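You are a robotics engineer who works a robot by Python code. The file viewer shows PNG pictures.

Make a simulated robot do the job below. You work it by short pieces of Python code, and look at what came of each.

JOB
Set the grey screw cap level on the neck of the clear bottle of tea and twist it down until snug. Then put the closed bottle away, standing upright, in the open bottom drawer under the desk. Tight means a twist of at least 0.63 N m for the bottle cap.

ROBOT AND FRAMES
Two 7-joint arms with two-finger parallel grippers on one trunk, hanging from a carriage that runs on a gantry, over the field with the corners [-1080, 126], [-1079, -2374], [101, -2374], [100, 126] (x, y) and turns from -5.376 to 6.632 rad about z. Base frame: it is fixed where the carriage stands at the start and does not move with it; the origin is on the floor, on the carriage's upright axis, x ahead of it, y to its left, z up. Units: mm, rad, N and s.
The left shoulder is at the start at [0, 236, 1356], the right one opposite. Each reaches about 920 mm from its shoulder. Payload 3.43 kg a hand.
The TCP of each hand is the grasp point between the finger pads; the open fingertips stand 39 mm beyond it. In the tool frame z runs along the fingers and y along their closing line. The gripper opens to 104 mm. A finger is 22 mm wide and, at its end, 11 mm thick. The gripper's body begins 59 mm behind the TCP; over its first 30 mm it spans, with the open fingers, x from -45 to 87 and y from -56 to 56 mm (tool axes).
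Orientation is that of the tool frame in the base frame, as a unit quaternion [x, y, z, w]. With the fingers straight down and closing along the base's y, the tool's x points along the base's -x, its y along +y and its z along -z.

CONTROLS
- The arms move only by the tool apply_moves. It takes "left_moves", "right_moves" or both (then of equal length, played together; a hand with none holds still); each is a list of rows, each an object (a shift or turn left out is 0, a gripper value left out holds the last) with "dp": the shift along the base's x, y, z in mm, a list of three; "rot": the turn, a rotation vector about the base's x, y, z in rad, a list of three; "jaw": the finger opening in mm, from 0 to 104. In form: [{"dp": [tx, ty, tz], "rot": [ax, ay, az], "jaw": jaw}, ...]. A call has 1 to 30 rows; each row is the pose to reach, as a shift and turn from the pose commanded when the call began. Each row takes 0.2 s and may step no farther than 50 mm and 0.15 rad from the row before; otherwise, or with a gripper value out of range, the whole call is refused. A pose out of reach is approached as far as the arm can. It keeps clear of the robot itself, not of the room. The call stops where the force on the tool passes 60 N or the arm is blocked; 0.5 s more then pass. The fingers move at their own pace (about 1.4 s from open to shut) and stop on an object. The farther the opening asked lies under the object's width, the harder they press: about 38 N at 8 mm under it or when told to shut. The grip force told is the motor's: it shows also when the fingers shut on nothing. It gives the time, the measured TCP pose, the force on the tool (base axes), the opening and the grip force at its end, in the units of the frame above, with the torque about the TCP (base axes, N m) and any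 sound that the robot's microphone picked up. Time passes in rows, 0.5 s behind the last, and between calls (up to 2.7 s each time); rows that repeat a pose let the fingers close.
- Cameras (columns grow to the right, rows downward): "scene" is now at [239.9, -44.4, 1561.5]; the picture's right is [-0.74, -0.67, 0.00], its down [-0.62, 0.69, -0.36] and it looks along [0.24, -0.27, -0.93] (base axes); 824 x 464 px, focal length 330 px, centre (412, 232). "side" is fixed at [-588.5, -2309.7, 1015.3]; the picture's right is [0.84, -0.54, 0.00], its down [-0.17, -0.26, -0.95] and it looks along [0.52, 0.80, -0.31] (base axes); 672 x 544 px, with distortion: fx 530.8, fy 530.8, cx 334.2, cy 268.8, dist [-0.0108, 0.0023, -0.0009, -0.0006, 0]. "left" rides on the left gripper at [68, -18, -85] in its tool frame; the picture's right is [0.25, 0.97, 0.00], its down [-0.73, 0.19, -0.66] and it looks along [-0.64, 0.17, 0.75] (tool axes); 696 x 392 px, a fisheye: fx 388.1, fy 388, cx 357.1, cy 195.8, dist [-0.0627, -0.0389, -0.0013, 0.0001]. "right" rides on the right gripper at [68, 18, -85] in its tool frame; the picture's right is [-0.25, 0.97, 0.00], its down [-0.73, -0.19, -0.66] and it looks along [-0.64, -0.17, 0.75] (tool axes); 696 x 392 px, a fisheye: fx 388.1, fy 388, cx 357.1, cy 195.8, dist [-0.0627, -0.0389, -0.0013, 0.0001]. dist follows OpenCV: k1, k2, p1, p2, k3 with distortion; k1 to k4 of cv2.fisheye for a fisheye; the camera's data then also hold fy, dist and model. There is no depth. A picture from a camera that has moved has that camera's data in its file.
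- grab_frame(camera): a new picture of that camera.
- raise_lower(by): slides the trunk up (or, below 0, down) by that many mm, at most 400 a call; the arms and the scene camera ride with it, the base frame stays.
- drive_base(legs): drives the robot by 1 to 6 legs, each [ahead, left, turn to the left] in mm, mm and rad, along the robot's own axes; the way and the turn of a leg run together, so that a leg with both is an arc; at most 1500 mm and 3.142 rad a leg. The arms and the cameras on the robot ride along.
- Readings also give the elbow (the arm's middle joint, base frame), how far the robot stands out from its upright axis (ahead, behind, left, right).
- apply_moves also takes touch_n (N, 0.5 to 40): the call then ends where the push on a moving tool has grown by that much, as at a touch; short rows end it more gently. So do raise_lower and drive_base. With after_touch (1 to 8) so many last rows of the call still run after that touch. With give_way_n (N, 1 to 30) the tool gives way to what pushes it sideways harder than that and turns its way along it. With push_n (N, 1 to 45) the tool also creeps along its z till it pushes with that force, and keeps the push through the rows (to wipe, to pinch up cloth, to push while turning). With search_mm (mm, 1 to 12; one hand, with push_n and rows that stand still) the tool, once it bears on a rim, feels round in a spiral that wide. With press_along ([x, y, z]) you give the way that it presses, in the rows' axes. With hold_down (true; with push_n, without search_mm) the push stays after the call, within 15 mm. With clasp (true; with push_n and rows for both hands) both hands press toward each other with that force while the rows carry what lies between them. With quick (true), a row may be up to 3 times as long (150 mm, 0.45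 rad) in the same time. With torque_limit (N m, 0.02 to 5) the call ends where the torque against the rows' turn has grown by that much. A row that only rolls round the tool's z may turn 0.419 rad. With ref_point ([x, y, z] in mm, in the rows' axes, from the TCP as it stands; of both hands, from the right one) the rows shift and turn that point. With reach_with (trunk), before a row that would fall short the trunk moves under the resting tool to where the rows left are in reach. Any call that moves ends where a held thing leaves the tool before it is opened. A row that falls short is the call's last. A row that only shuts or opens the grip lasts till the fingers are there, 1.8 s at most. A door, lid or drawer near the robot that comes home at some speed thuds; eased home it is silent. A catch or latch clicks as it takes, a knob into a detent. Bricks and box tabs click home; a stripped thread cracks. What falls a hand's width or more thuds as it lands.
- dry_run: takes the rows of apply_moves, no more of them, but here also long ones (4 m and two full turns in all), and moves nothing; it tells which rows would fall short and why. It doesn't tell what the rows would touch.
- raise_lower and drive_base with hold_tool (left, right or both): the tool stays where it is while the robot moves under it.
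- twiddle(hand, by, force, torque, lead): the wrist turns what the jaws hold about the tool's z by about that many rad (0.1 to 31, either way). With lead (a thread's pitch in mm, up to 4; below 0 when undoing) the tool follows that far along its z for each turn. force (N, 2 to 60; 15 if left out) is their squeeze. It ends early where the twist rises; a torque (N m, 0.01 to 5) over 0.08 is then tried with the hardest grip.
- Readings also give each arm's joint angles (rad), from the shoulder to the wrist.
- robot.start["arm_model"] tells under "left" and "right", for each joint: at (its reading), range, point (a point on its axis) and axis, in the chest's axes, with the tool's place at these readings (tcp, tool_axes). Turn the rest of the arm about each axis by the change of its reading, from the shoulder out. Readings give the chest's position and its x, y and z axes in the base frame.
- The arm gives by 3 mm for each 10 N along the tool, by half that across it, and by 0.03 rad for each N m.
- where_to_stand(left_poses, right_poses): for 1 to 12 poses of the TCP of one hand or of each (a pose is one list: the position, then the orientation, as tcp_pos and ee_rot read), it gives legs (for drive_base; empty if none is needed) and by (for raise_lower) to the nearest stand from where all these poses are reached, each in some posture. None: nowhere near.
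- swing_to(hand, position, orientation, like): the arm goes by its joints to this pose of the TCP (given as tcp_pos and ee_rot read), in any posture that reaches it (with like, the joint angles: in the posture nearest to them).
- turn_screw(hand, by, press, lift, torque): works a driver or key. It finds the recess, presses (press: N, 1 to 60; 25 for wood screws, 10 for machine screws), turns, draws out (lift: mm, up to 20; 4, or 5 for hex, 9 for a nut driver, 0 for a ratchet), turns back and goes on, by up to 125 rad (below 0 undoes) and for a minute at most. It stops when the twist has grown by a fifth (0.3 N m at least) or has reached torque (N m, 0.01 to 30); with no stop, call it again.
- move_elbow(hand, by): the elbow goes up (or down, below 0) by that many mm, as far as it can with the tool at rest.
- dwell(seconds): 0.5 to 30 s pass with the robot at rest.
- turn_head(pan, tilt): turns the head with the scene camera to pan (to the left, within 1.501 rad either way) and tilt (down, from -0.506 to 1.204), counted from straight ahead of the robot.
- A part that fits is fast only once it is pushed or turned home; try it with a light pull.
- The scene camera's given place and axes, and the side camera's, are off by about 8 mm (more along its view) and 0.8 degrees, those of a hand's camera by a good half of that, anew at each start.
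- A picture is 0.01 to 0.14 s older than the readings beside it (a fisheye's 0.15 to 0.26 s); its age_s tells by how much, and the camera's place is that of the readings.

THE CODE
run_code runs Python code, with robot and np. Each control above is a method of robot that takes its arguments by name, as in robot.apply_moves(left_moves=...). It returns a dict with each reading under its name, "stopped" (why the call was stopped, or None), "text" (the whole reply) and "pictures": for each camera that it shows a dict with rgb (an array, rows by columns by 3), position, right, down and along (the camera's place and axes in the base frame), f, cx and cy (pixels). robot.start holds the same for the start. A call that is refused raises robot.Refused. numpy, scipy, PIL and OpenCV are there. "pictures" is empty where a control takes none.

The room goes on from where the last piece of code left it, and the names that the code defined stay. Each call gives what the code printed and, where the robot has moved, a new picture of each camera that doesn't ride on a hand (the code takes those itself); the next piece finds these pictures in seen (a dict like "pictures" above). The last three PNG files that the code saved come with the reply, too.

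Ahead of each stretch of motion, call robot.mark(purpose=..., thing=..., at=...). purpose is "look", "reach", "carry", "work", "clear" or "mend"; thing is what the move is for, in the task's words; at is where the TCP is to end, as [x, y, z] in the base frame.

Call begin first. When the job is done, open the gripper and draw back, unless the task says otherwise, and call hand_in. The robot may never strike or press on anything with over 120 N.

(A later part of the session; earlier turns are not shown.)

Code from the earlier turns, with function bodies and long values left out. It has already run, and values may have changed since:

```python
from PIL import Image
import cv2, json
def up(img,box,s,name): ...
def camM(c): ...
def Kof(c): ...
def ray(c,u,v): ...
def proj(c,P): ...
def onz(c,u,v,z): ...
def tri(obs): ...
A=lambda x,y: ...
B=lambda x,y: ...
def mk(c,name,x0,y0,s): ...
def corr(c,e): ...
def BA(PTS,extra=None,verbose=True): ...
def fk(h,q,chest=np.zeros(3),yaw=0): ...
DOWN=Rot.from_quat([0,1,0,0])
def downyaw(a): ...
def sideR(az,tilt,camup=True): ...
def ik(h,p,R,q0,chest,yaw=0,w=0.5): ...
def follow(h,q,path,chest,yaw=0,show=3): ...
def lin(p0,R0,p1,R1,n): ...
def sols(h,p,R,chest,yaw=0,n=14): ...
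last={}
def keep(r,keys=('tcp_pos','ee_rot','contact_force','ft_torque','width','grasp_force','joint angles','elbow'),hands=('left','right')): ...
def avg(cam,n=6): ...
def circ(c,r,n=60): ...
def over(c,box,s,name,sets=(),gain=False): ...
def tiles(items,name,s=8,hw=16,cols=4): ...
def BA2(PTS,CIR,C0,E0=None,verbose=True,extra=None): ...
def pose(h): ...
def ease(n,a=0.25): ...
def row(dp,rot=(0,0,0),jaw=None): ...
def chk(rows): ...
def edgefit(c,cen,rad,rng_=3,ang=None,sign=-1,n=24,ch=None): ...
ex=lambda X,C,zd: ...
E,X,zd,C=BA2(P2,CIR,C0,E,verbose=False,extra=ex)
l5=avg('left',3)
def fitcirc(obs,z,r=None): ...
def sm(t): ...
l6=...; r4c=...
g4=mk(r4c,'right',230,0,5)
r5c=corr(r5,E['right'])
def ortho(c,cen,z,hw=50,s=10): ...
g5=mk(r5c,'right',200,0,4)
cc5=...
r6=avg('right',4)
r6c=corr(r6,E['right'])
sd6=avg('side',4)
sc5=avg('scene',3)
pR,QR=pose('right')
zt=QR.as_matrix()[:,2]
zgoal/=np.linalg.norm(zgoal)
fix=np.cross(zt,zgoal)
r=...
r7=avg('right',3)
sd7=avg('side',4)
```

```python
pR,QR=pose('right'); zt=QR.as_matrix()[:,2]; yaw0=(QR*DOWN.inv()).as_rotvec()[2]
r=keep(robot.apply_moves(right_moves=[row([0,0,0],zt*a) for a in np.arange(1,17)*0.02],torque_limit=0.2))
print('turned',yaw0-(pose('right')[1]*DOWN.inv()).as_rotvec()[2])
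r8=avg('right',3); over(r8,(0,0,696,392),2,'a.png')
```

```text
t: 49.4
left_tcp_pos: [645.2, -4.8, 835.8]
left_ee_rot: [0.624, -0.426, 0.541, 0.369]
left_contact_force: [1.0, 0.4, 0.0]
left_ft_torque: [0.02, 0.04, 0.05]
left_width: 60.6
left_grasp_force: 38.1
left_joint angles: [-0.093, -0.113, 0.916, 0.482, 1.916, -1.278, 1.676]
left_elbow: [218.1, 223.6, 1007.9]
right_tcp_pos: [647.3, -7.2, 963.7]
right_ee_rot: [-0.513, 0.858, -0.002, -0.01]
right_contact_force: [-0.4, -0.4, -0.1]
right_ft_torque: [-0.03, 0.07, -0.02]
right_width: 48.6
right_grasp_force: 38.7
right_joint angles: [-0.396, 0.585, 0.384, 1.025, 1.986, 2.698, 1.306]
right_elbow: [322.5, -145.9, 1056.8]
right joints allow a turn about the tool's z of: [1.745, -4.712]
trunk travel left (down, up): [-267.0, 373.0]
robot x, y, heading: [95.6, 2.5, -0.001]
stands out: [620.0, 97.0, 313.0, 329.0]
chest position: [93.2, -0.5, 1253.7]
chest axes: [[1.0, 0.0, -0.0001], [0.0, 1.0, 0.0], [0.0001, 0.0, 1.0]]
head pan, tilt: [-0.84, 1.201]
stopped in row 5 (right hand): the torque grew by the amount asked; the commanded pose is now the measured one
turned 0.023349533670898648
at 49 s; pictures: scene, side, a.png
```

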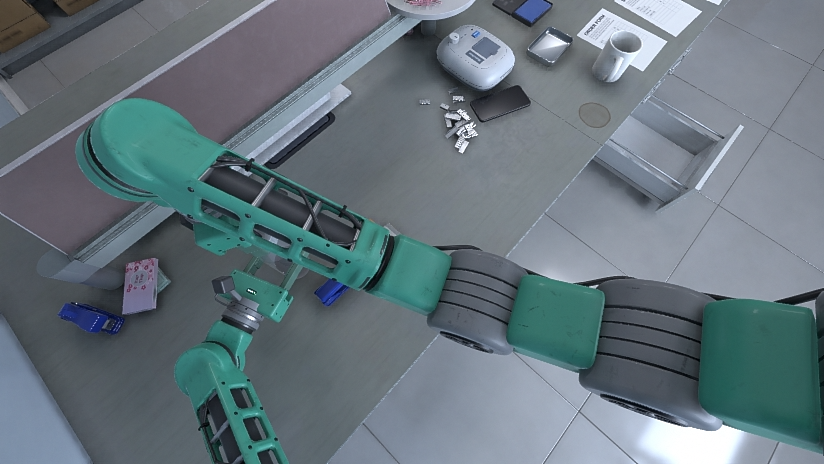

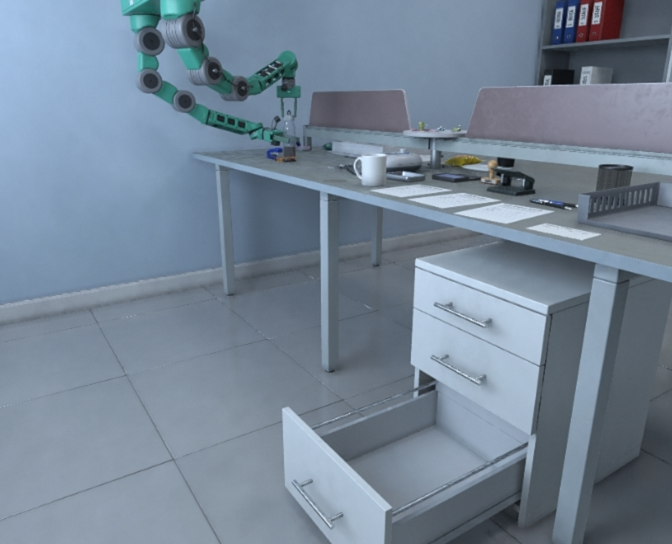

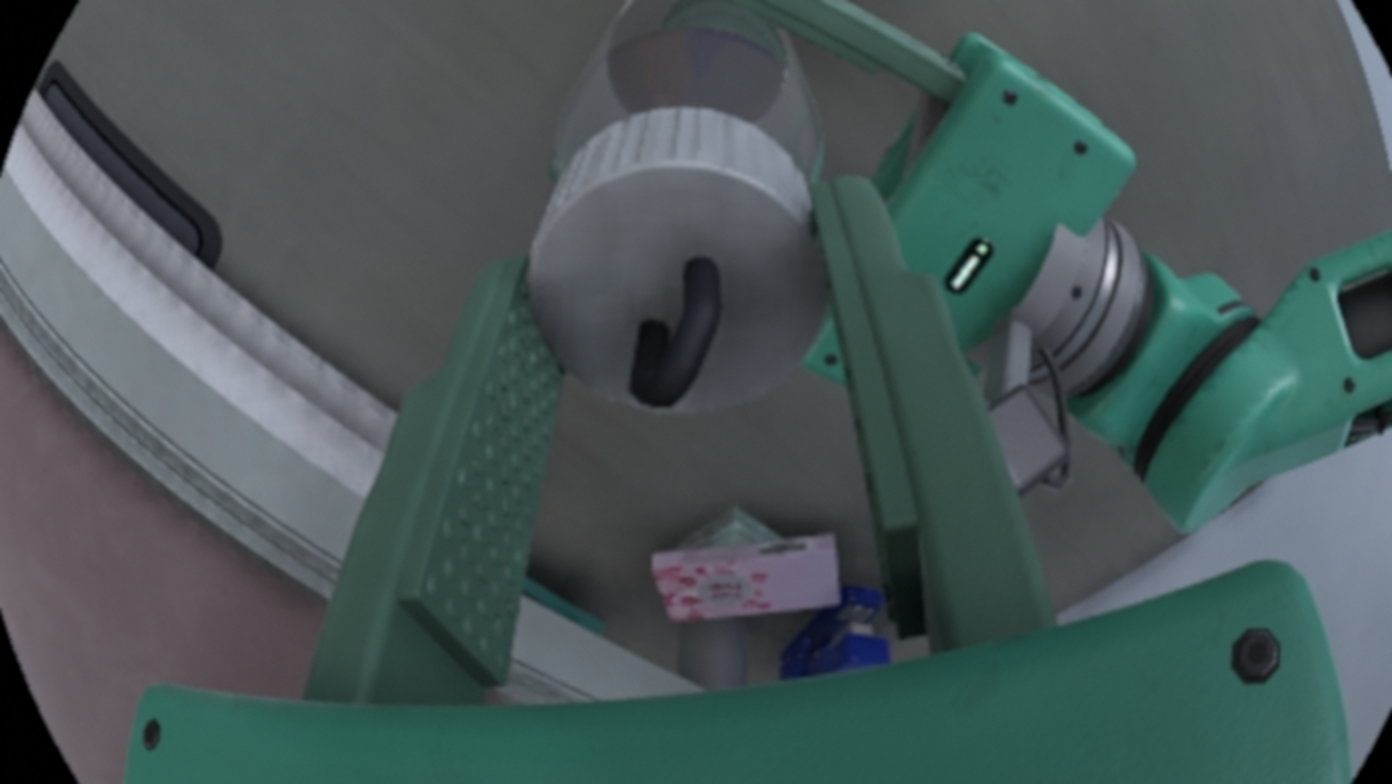

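```python
pR,QR=pose('right'); zt=QR.as_matrix()[:,2]; yaw0=(QR*DOWN.inv()).as_rotvec()[2]; QL0=pose('left')[1]
r=keep(robot.apply_moves(right_moves=[row([0,0,0],zt*a) for a in [0.015,0.03,0.04,0.05,0.058,0.066]],torque_limit=0.95))
print('turned',yaw0-(pose('right')[1]*DOWN.inv()).as_rotvec()[2],'left',(pose('left')[1]*QL0.inv()).as_rotvec())
r9=avg('right',3); over(r9,(0,0,696,392),2,'a.png')
```

```text
t: 51.6
left_tcp_pos: [645.3, -4.5, 835.8]
left_ee_rot: [0.618, -0.434, 0.536, 0.378]
left_contact_force: [1.4, 0.1, -0.2]
left_ft_torque: [-0.02, 0.08, -0.69]
left_width: 60.6
left_grasp_force: 37.5
left_joint angles: [-0.086, -0.084, 0.901, 0.464, 1.922, -1.318, 1.688]
left_elbow: [223.2, 225.4, 1008.5]
right_tcp_pos: [647.7, -6.9, 963.7]
right_ee_rot: [-0.491, 0.871, -0.002, -0.011]
right_contact_force: [-1.4, -0.6, 0.4]
right_ft_torque: [-0.02, 0.01, 0.66]
right_width: 48.6
right_grasp_force: 37.7
right_joint angles: [-0.396, 0.593, 0.374, 1.025, 1.983, 2.705, 1.353]
right_elbow: [320.1, -142.1, 1057.9]
right joints allow a turn about the tool's z of: [1.745, -4.712]
trunk travel left (down, up): [-267.0, 373.0]
robot x, y, heading: [95.6, 2.5, -0.001]
stands out: [621.0, 97.0, 313.0, 329.0]
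chest position: [93.3, -0.4, 1253.7]
chest axes: [[1.0, 0.0, 0.0], [0.0, 1.0, 0.0001], [0.0, -0.0001, 1.0]]
head pan, tilt: [-0.84, 1.201]
turned 0.051125170552563715 left [-0.003  0.002 -0.029]
at 52 s; pictures: scene, side, a.png
```

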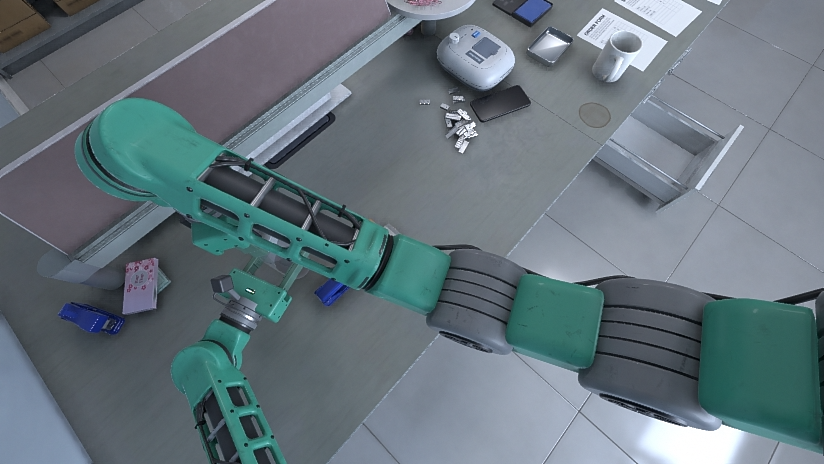

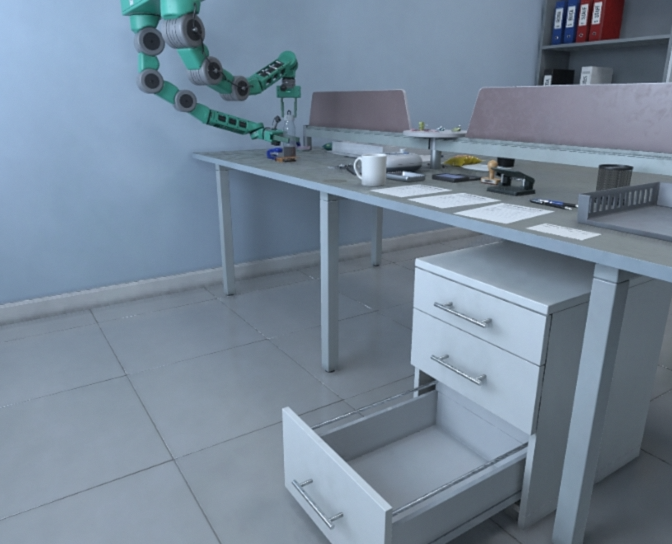

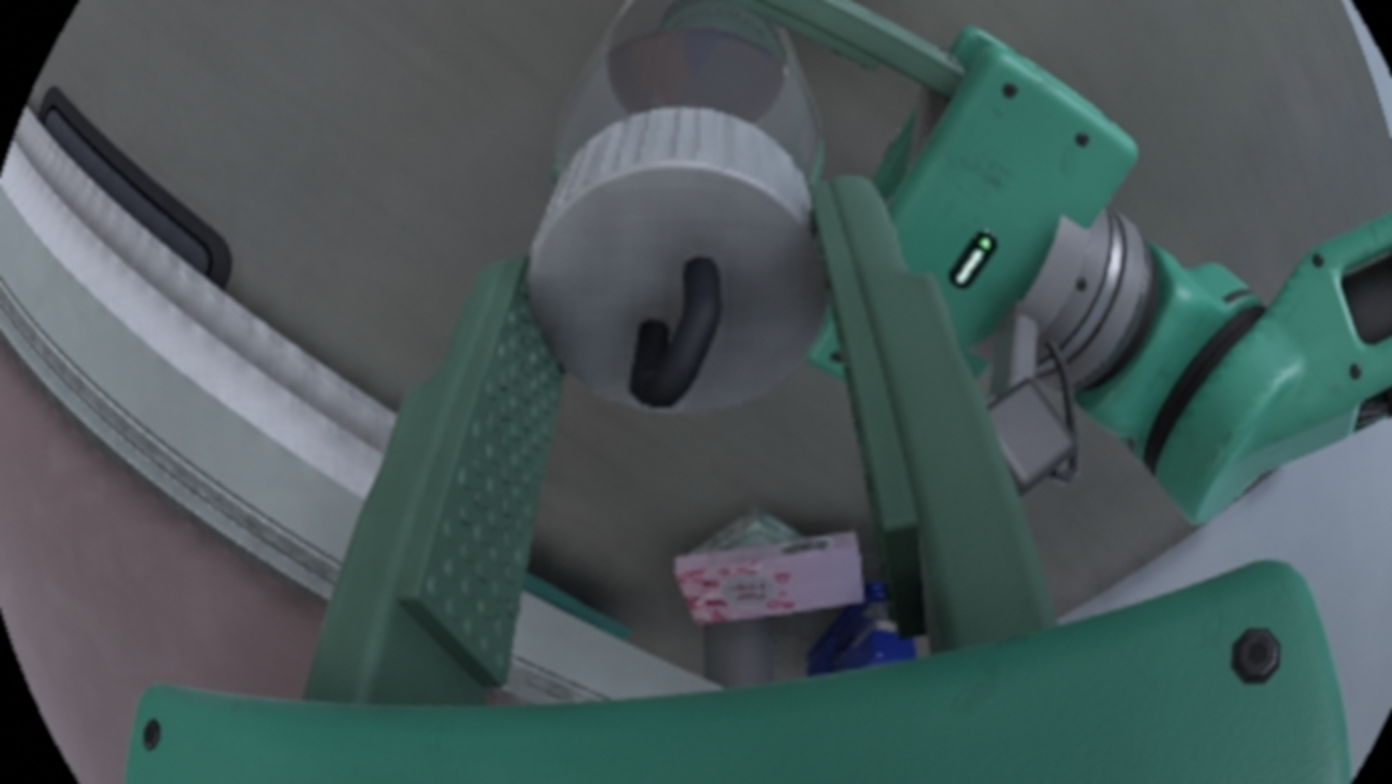

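```python
pR,QR=pose('right'); zt=QR.as_matrix()[:,2]; yaw0=(QR*DOWN.inv()).as_rotvec()[2]; QL0=pose('left')[1]
r=keep(robot.apply_moves(right_moves=[row([0,0,0],zt*a) for a in [0.025,0.05,0.07,0.087,0.1]],torque_limit=0.45))
print('turned',yaw0-(pose('right')[1]*DOWN.inv()).as_rotvec()[2],'left',(pose('left')[1]*QL0.inv()).as_rotvec())
r10=avg('right',3); over(r10,(0,0,696,392),2,'a.png')
```

```text
t: 53.1
left_tcp_pos: [645.2, -4.9, 835.7]
left_ee_rot: [0.619, -0.433, 0.537, 0.374]
left_contact_force: [1.4, -0.3, -0.4]
left_ft_torque: [0.06, 0.06, -0.52]
left_width: 60.5
left_grasp_force: 37.7
left_joint angles: [-0.087, -0.089, 0.902, 0.466, 1.922, -1.311, 1.682]
left_elbow: [223.2, 225.4, 1008.5]
right_tcp_pos: [646.0, -5.7, 963.8]
right_ee_rot: [-0.445, 0.896, -0.003, -0.01]
right_contact_force: [-1.7, 0.2, 0.0]
right_ft_torque: [0.13, 0.13, 0.53]
right_width: 48.6
right_grasp_force: 38.1
right_joint angles: [-0.398, 0.597, 0.354, 1.047, 1.977, 2.71, 1.457]
right_elbow: [318.8, -141.2, 1058.2]
right joints allow a turn about the tool's z of: [1.571, -4.887]
trunk travel left (down, up): [-267.0, 373.0]
robot x, y, heading: [95.6, 2.5, -0.001]
stands out: [619.0, 97.0, 313.0, 329.0]
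chest position: [93.1, -0.4, 1253.7]
chest axes: [[1.0, 0.0, -0.0002], [0.0, 1.0, 0.0001], [0.0002, -0.0001, 1.0]]
head pan, tilt: [-0.84, 1.201]
turned 0.10469047029411982 left [ 0.004 -0.003  0.007]
at 53 s; pictures: scene, side, a.png
```

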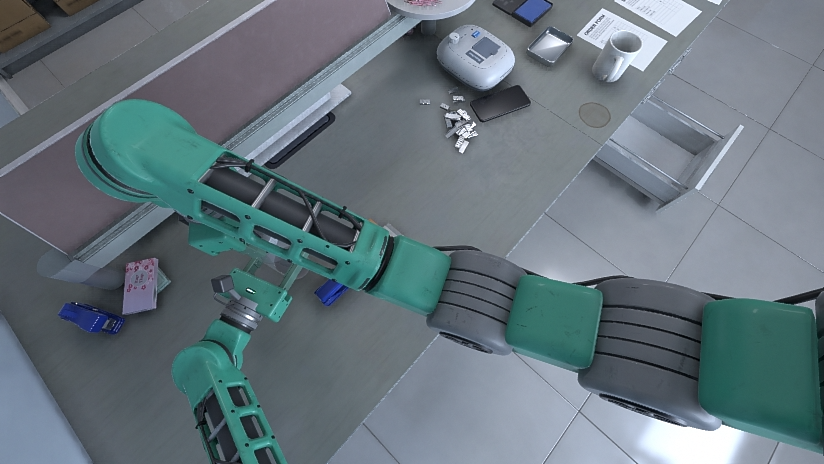

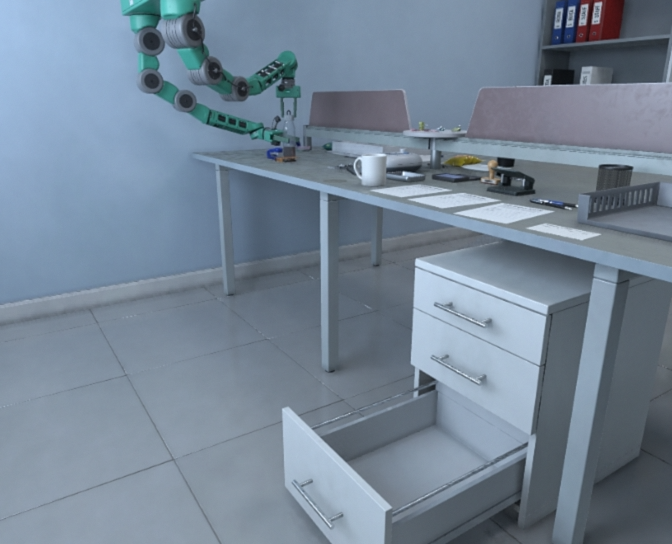

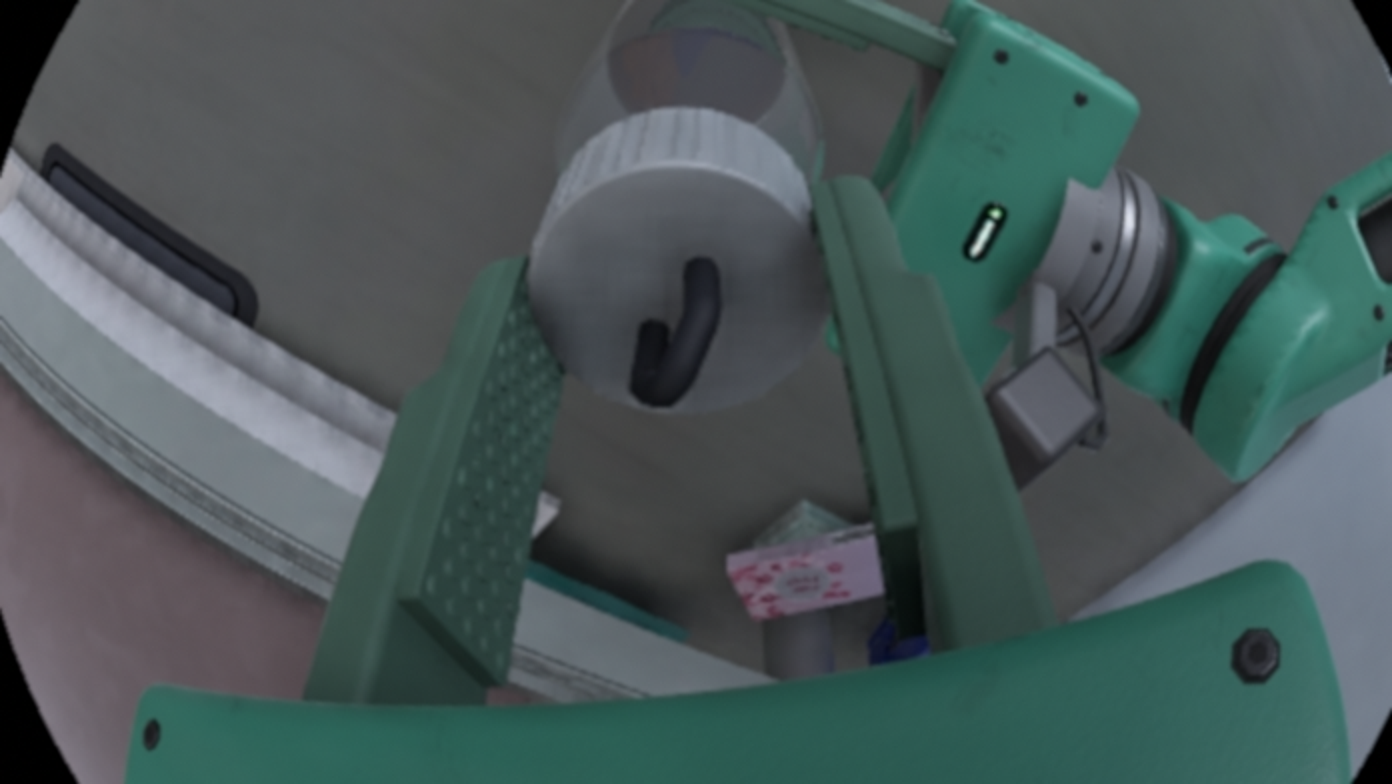

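```python
l7=avg('left',12)
from scipy.ndimage import gaussian_filter
def hp(a,s=10,g=14):
    a=a.astype(float).mean(2); return np.clip(128+g*(gaussian_filter(a,1.0)-gaussian_filter(a,s)),0,255).astype(np.uint8)
old=(l5['rgb'].astype(float)+l6['rgb'])/2
Image.fromarray(hp(old)[:360,230:600]).resize((1110,1080),Image.BICUBIC).save('a.png')
Image.fromarray(hp(l7['rgb'])[:360,230:600]).resize((1110,1080),Image.BICUBIC).save('b.png')
over(l7,(0,0,696,392),2,'c.png')
```

```text
at 53 s; pictures: a.png, b.png, c.png
```

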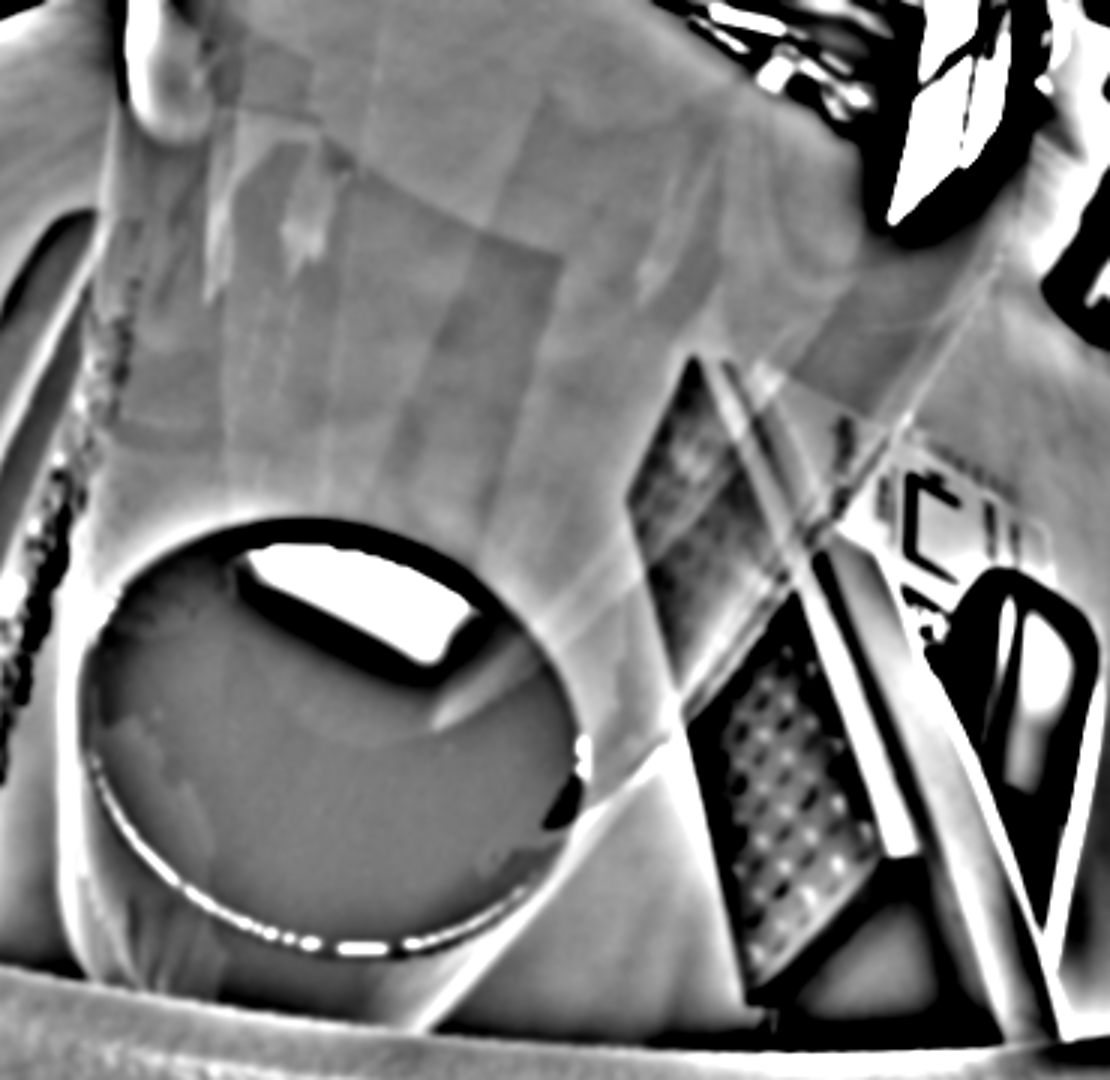

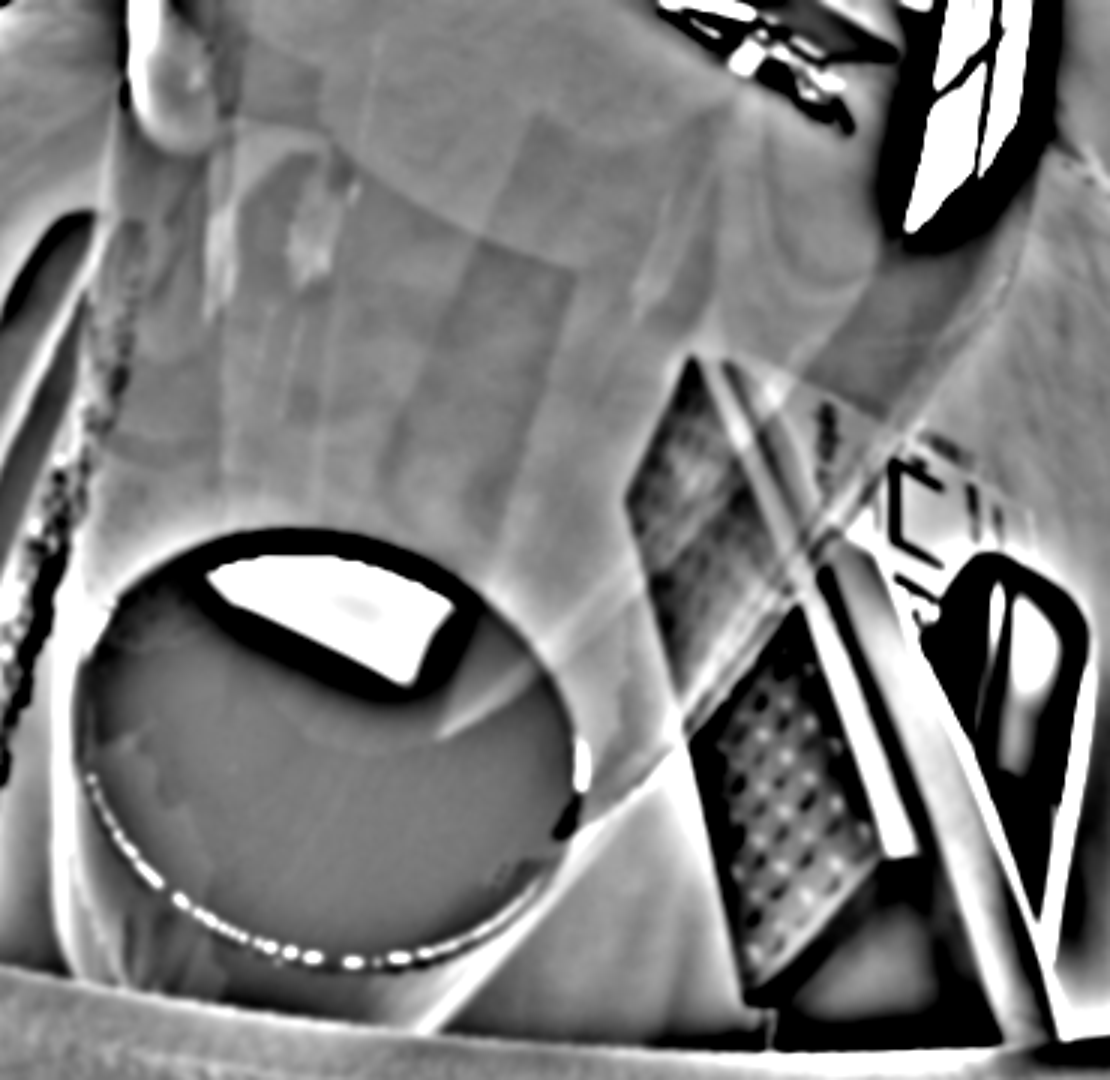

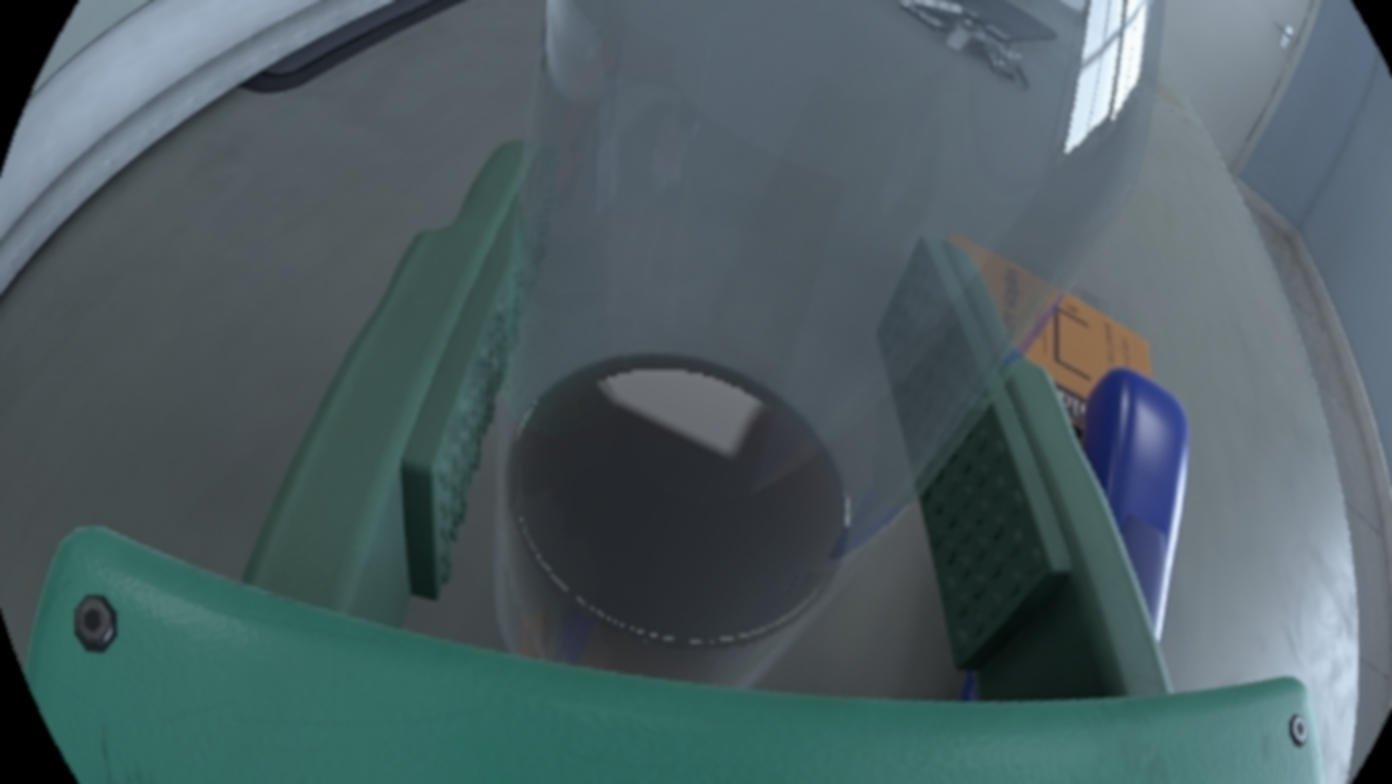

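```python
pR,QR=pose('right'); zt=QR.as_matrix()[:,2]; yaw0=(QR*DOWN.inv()).as_rotvec()[2]; QL0=pose('left')[1]
ang=np.r_[0,0,0,np.arange(1,14)*0.012]
r=keep(robot.apply_moves(right_moves=[row([0,0,0],zt*a) for a in ang],push_n=20,hold_down=True,torque_limit=0.4))
print('turned',yaw0-(pose('right')[1]*DOWN.inv()).as_rotvec()[2],'left',(pose('left')[1]*QL0.inv()).as_rotvec())
r11=avg('right',3); over(r11,(0,0,696,392),2,'a.png'); l8=avg('left',4); over(l8,(0,0,696,392),2,'b.png')
```

```text
t: 57.6
left_tcp_pos: [646.1, -4.1, 834.8]
left_ee_rot: [0.619, -0.434, 0.534, 0.378]
left_contact_force: [6.8, 3.1, 0.0]
left_ft_torque: [0.01, 0.27, -0.82]
left_width: 59.2
left_grasp_force: 38.1
left_joint angles: [-0.084, -0.079, 0.899, 0.459, 1.918, -1.323, 1.695]
left_elbow: [226.3, 226.6, 1011.3]
right_tcp_pos: [649.7, -3.7, 963.3]
right_ee_rot: [-0.38, 0.925, 0.003, -0.009]
right_contact_force: [-6.9, -0.4, 18.2]
right_still pressing with: 20
right_ft_torque: [0.15, 0.33, 0.87]
right_width: 48.6
right_grasp_force: 37.2
right_joint angles: [-0.393, 0.614, 0.318, 1.066, 1.993, 2.707, 1.602]
right_elbow: [323.6, -140.6, 1052.5]
right joints allow a turn about the tool's z of: [1.396, -5.061]
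trunk travel left (down, up): [-267.0, 373.0]
robot x, y, heading: [95.7, 2.5, -0.001]
stands out: [622.0, 96.0, 313.0, 328.0]
chest position: [93.7, -0.6, 1252.6]
chest axes: [[1.0, 0.0, 0.0009], [0.0, 1.0, 0.0004], [-0.0009, -0.0004, 1.0]]
head pan, tilt: [-0.84, 1.201]
turned 0.14233800651911066 left [-0.001  0.006 -0.008]
at 58 s; pictures: scene, side, a.png, b.png
```

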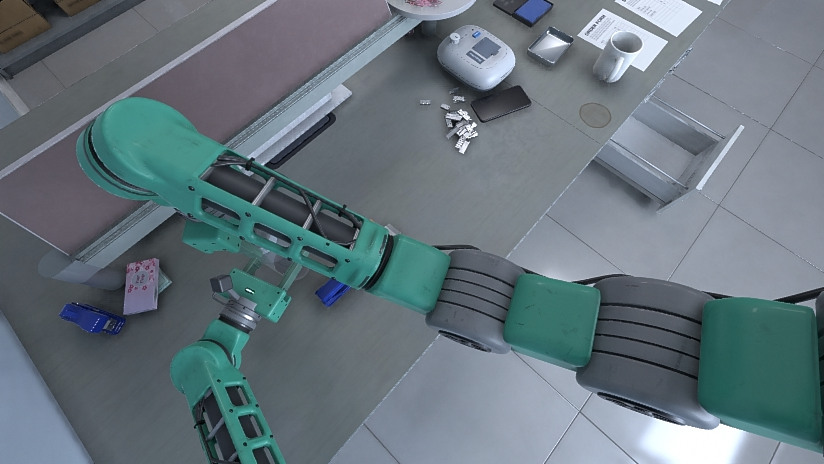

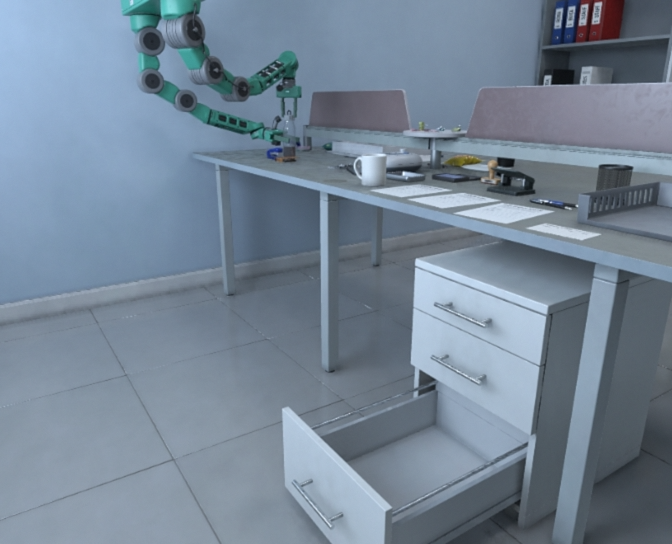

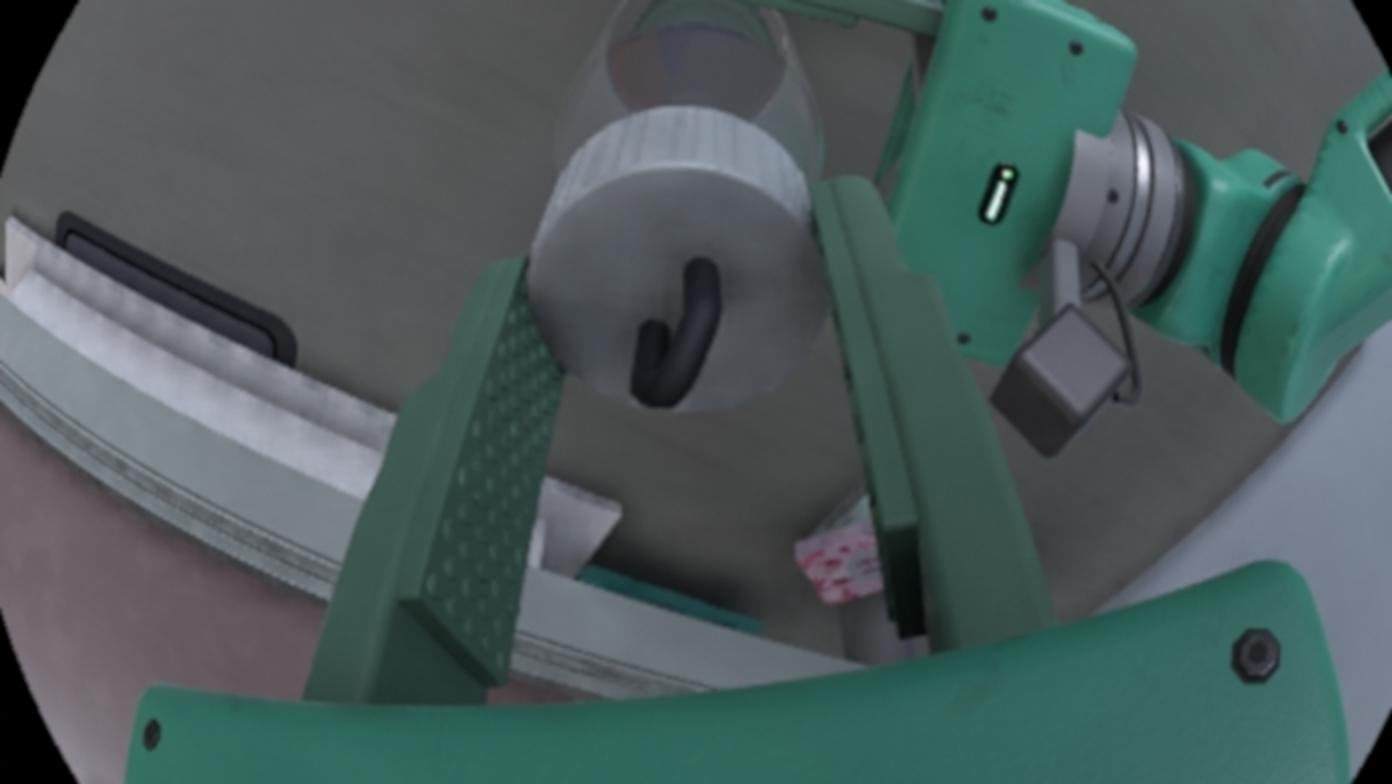

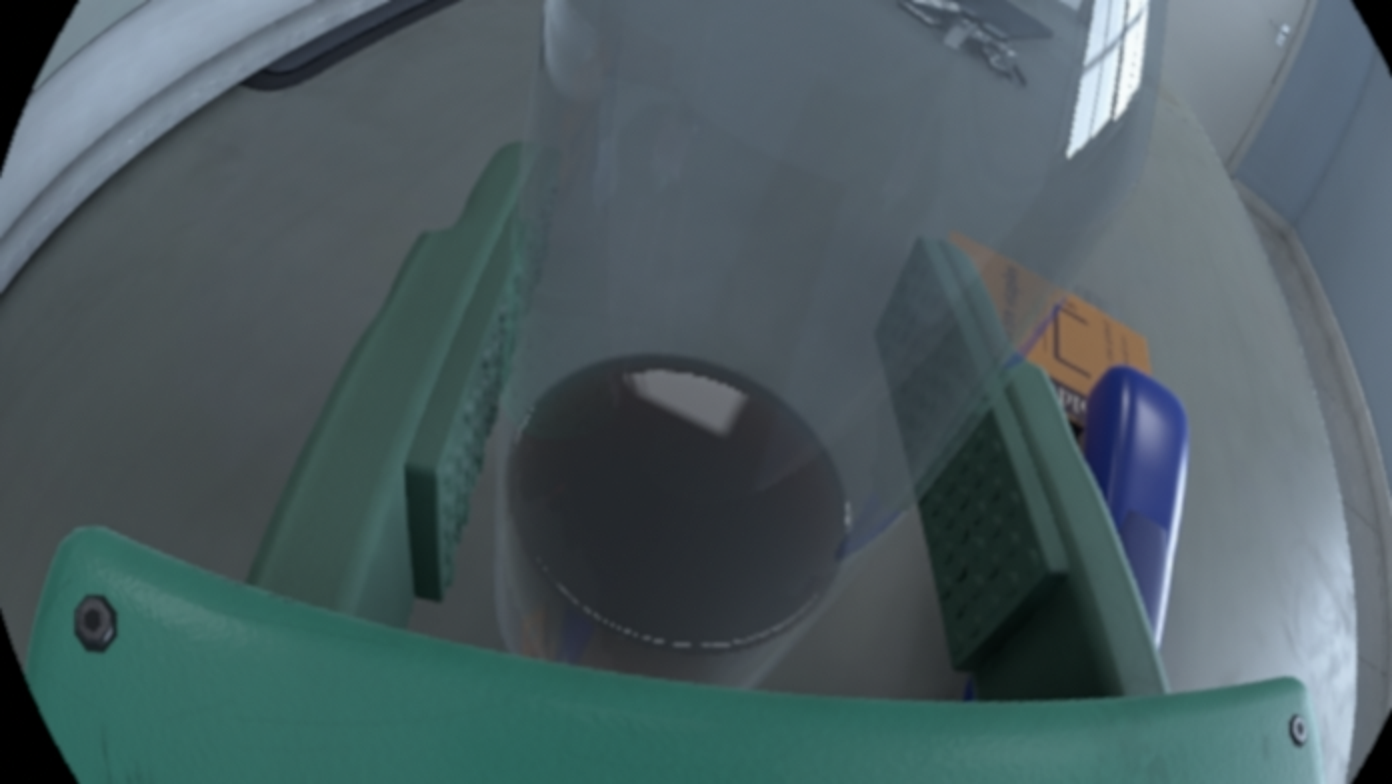

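```python
pL,QL=pose('left'); pR,QR=pose('right')
def bez(P,t):
    P=[np.array(p,float) for p in P]
    while len(P)>1: P=[a+(b-a)*t for a,b in zip(P[:-1],P[1:])]
    return P[0]
zl=QL.as_matrix()[:,2]; endL=np.array([520,135,985])-pL
lrows=[row([0,0,0],jaw=100)]+[row(bez([[0,0,0],-90*zl,-150*zl,endL],t),jaw=100) for t in ease(10,0.3)]
dr=robot.dry_run(left_moves=lrows)['text']; print(chk(lrows),dr)
if 'every row' in dr:
    robot.mark(purpose='clear',thing='clear bottle of tea',at=[520,135,985])
    r=keep(robot.apply_moves(left_moves=lrows,right_moves=[row([0,0,0.5])]*len(lrows)))
    r12=avg('right',3); over(r12,(0,0,696,392),2,'a.png'); l9=avg('left',4); over(l9,(0,0,696,392),2,'b.png')
    sd8=avg('side',4); over(sd8,(260,80,320,170),10,'c.png')
```

```text
(11, np.float64(40.5), np.float64(0.0)) every row is in reach
t: 62.5
left_tcp_pos: [519.1, 133.0, 985.6]
left_ee_rot: [0.621, -0.428, 0.541, 0.372]
left_contact_force: [0.6, -0.8, 0.0]
left_ft_torque: [0.03, 0.03, 0.01]
left_width: 100.0
left_grasp_force: 0.0
left_joint angles: [0.264, -0.927, 1.443, 1.103, 1.977, -1.78, 2.187]
left_elbow: [78.8, 234.1, 1036.3]
right_tcp_pos: [649.7, -4.0, 963.2]
right_ee_rot: [-0.366, 0.93, 0.003, -0.005]
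right_contact_force: [-3.8, 2.0, 17.9]
right_ft_torque: [0.27, 0.24, 0.02]
right_width: 48.6
right_grasp_force: 38.0
right_joint angles: [-0.393, 0.616, 0.311, 1.075, 1.998, 2.702, 1.637]
right_elbow: [323.6, -140.6, 1052.5]
left joints allow a turn about the tool's z of: [5.411, -0.873]
right joints allow a turn about the tool's z of: [1.396, -5.061]
trunk travel left (down, up): [-267.0, 373.0]
robot x, y, heading: [95.6, 2.5, -0.001]
stands out: [621.0, 208.0, 385.0, 328.0]
chest position: [93.4, -0.7, 1252.6]
chest axes: [[1.0, 0.0, 0.0006], [0.0, 1.0, 0.0003], [-0.0006, -0.0003, 1.0]]
head pan, tilt: [-0.84, 1.201]
at 62 s; pictures: scene, side, a.png, b.png, c.png
```

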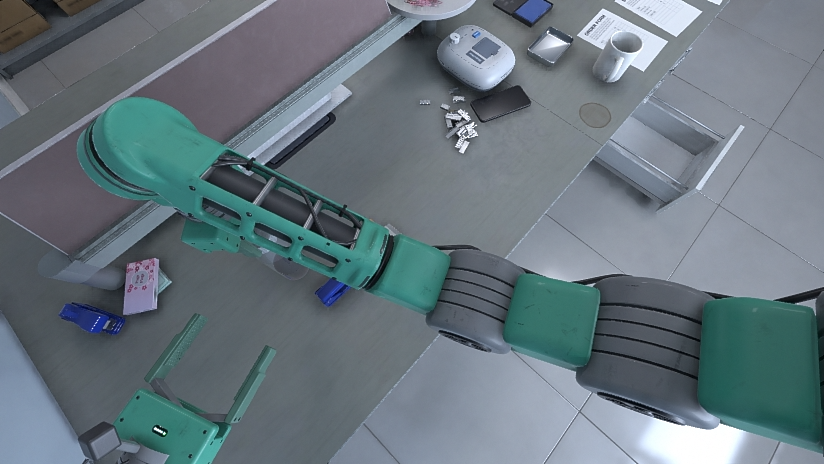

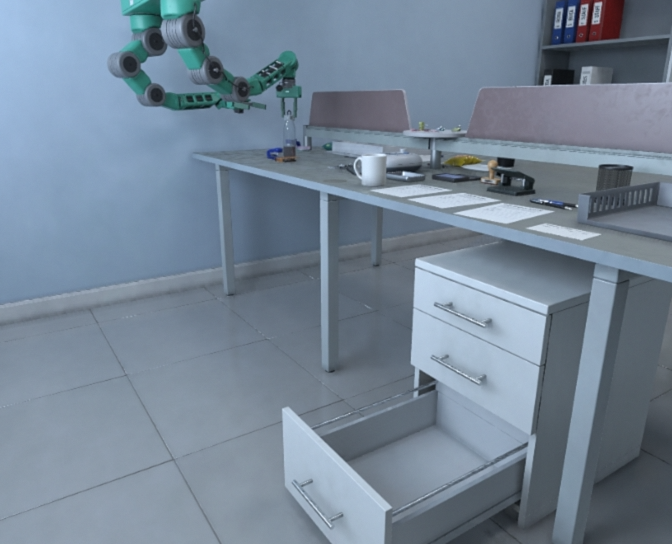

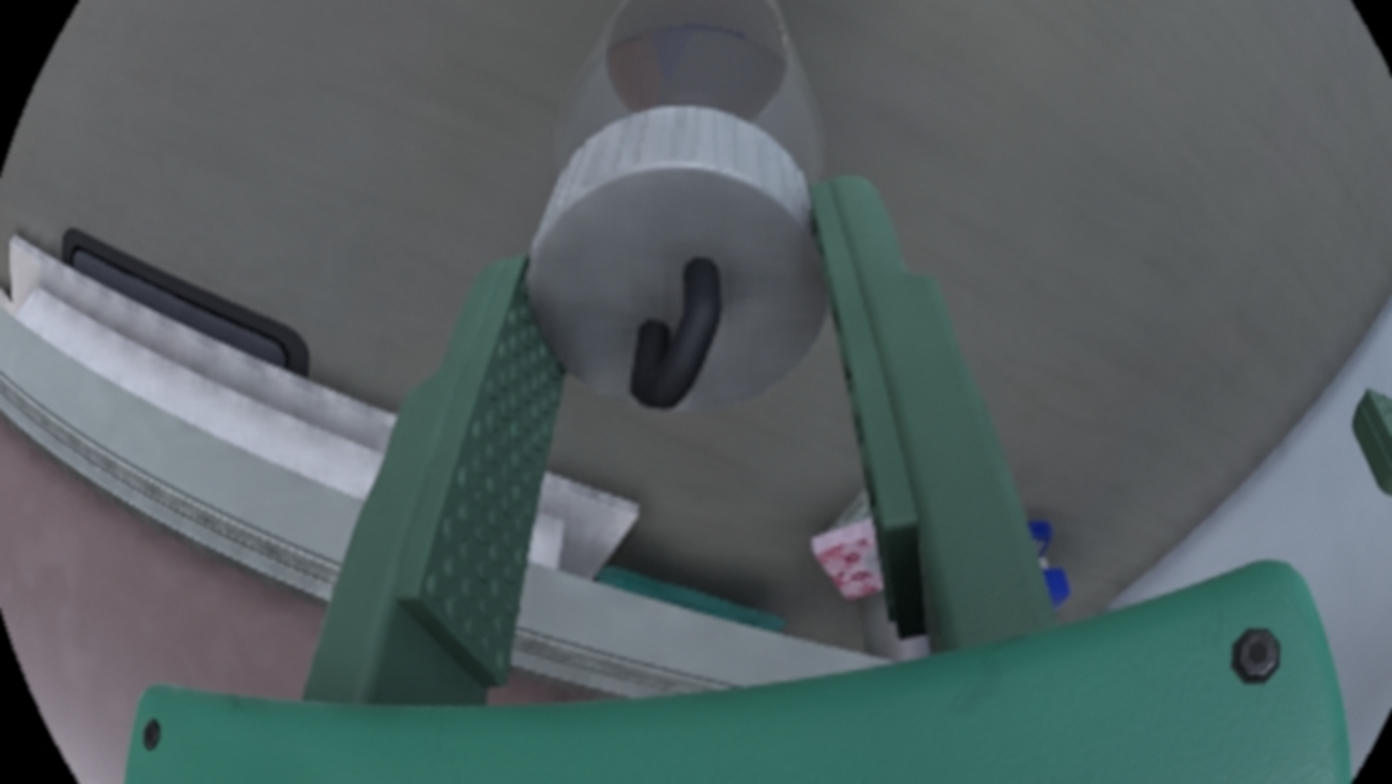

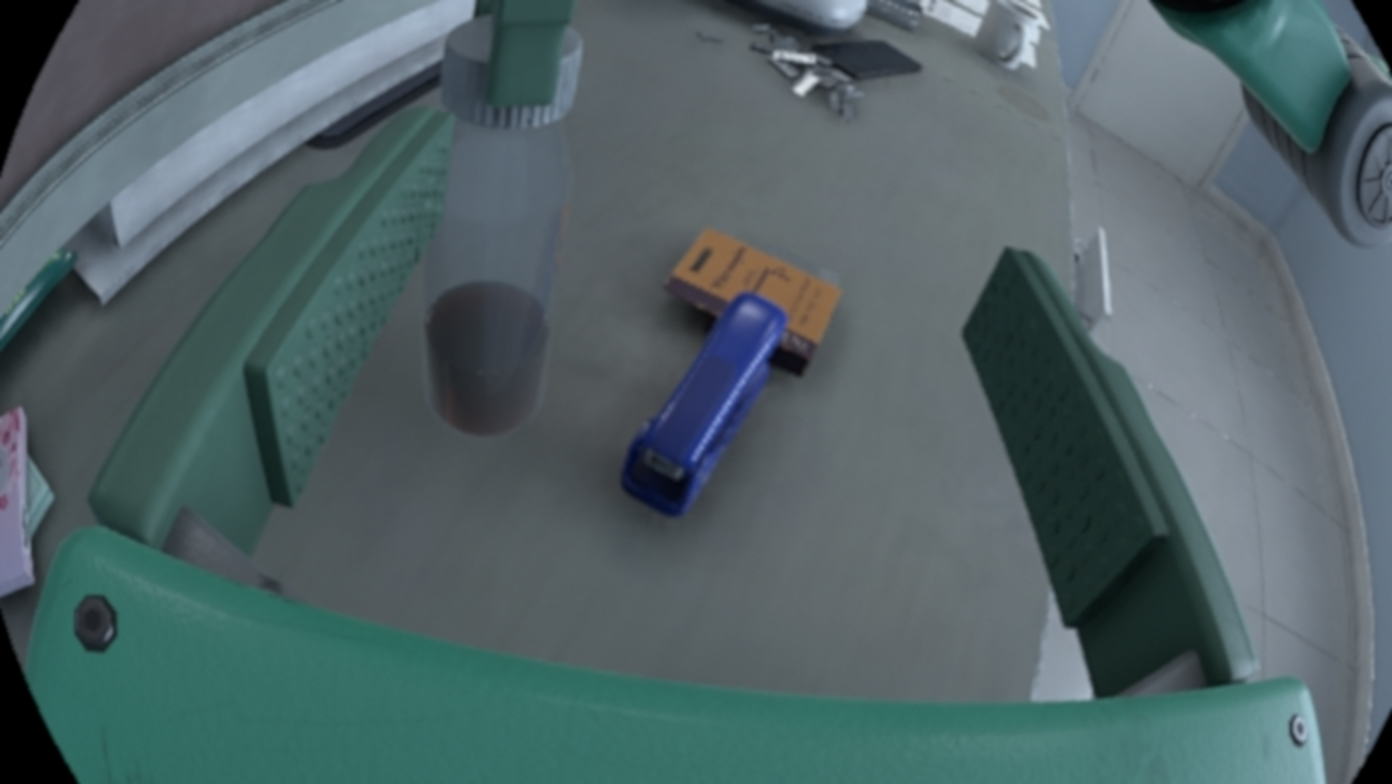

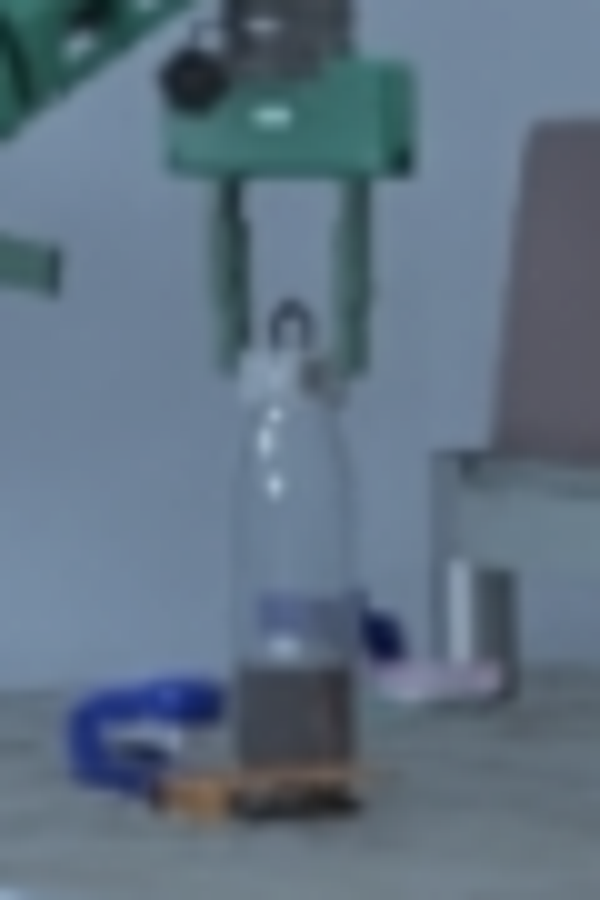

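```python
pR,QR=pose('right'); zt=QR.as_matrix()[:,2]; fix=np.cross(zt,[0,0,-1.])
T=np.array([505,-210,1040])-pR
rrows=[row(bez([[0,0,0],[0,0,95],[0,-130,T[2]],T],t),fix*min(1,3*t)) for t in ease(13,0.35)]
dr=robot.dry_run(right_moves=rrows)['text']; print(chk(rrows),dr)
print(robot.where_to_stand(right_poses=[[120,-1477,z]+list(QR.as_quat()) for z in (285,500,700)])['text'])
if 'every row' in dr:
    robot.mark(purpose='carry',thing='closed bottle',at=[120,-1477,300])
    r=keep(robot.apply_moves(right_moves=rrows))
    r13=avg('right',2); over(r13,(0,0,696,392),1.5,'a.png')
    sd9=avg('side',4); over(sd9,(230,60,330,180),8,'c.png')
```

```text
(13, np.float64(42.1), np.float64(0.004)) right hand would fall short: row 10, 11, 12, 13 (row 10: joint 3, 6 at its end (1 is at the shoulder); short by 11.0 mm and 0.0 rad; the last pose is in reach with the trunk moved by 50.0 mm; with reach_with the robot looks for a place from which the rows are in reach)
legs: [[0.0, -1050.0, 0.0]]
by: -200.0
at 62 s; pictures: scene, side
```

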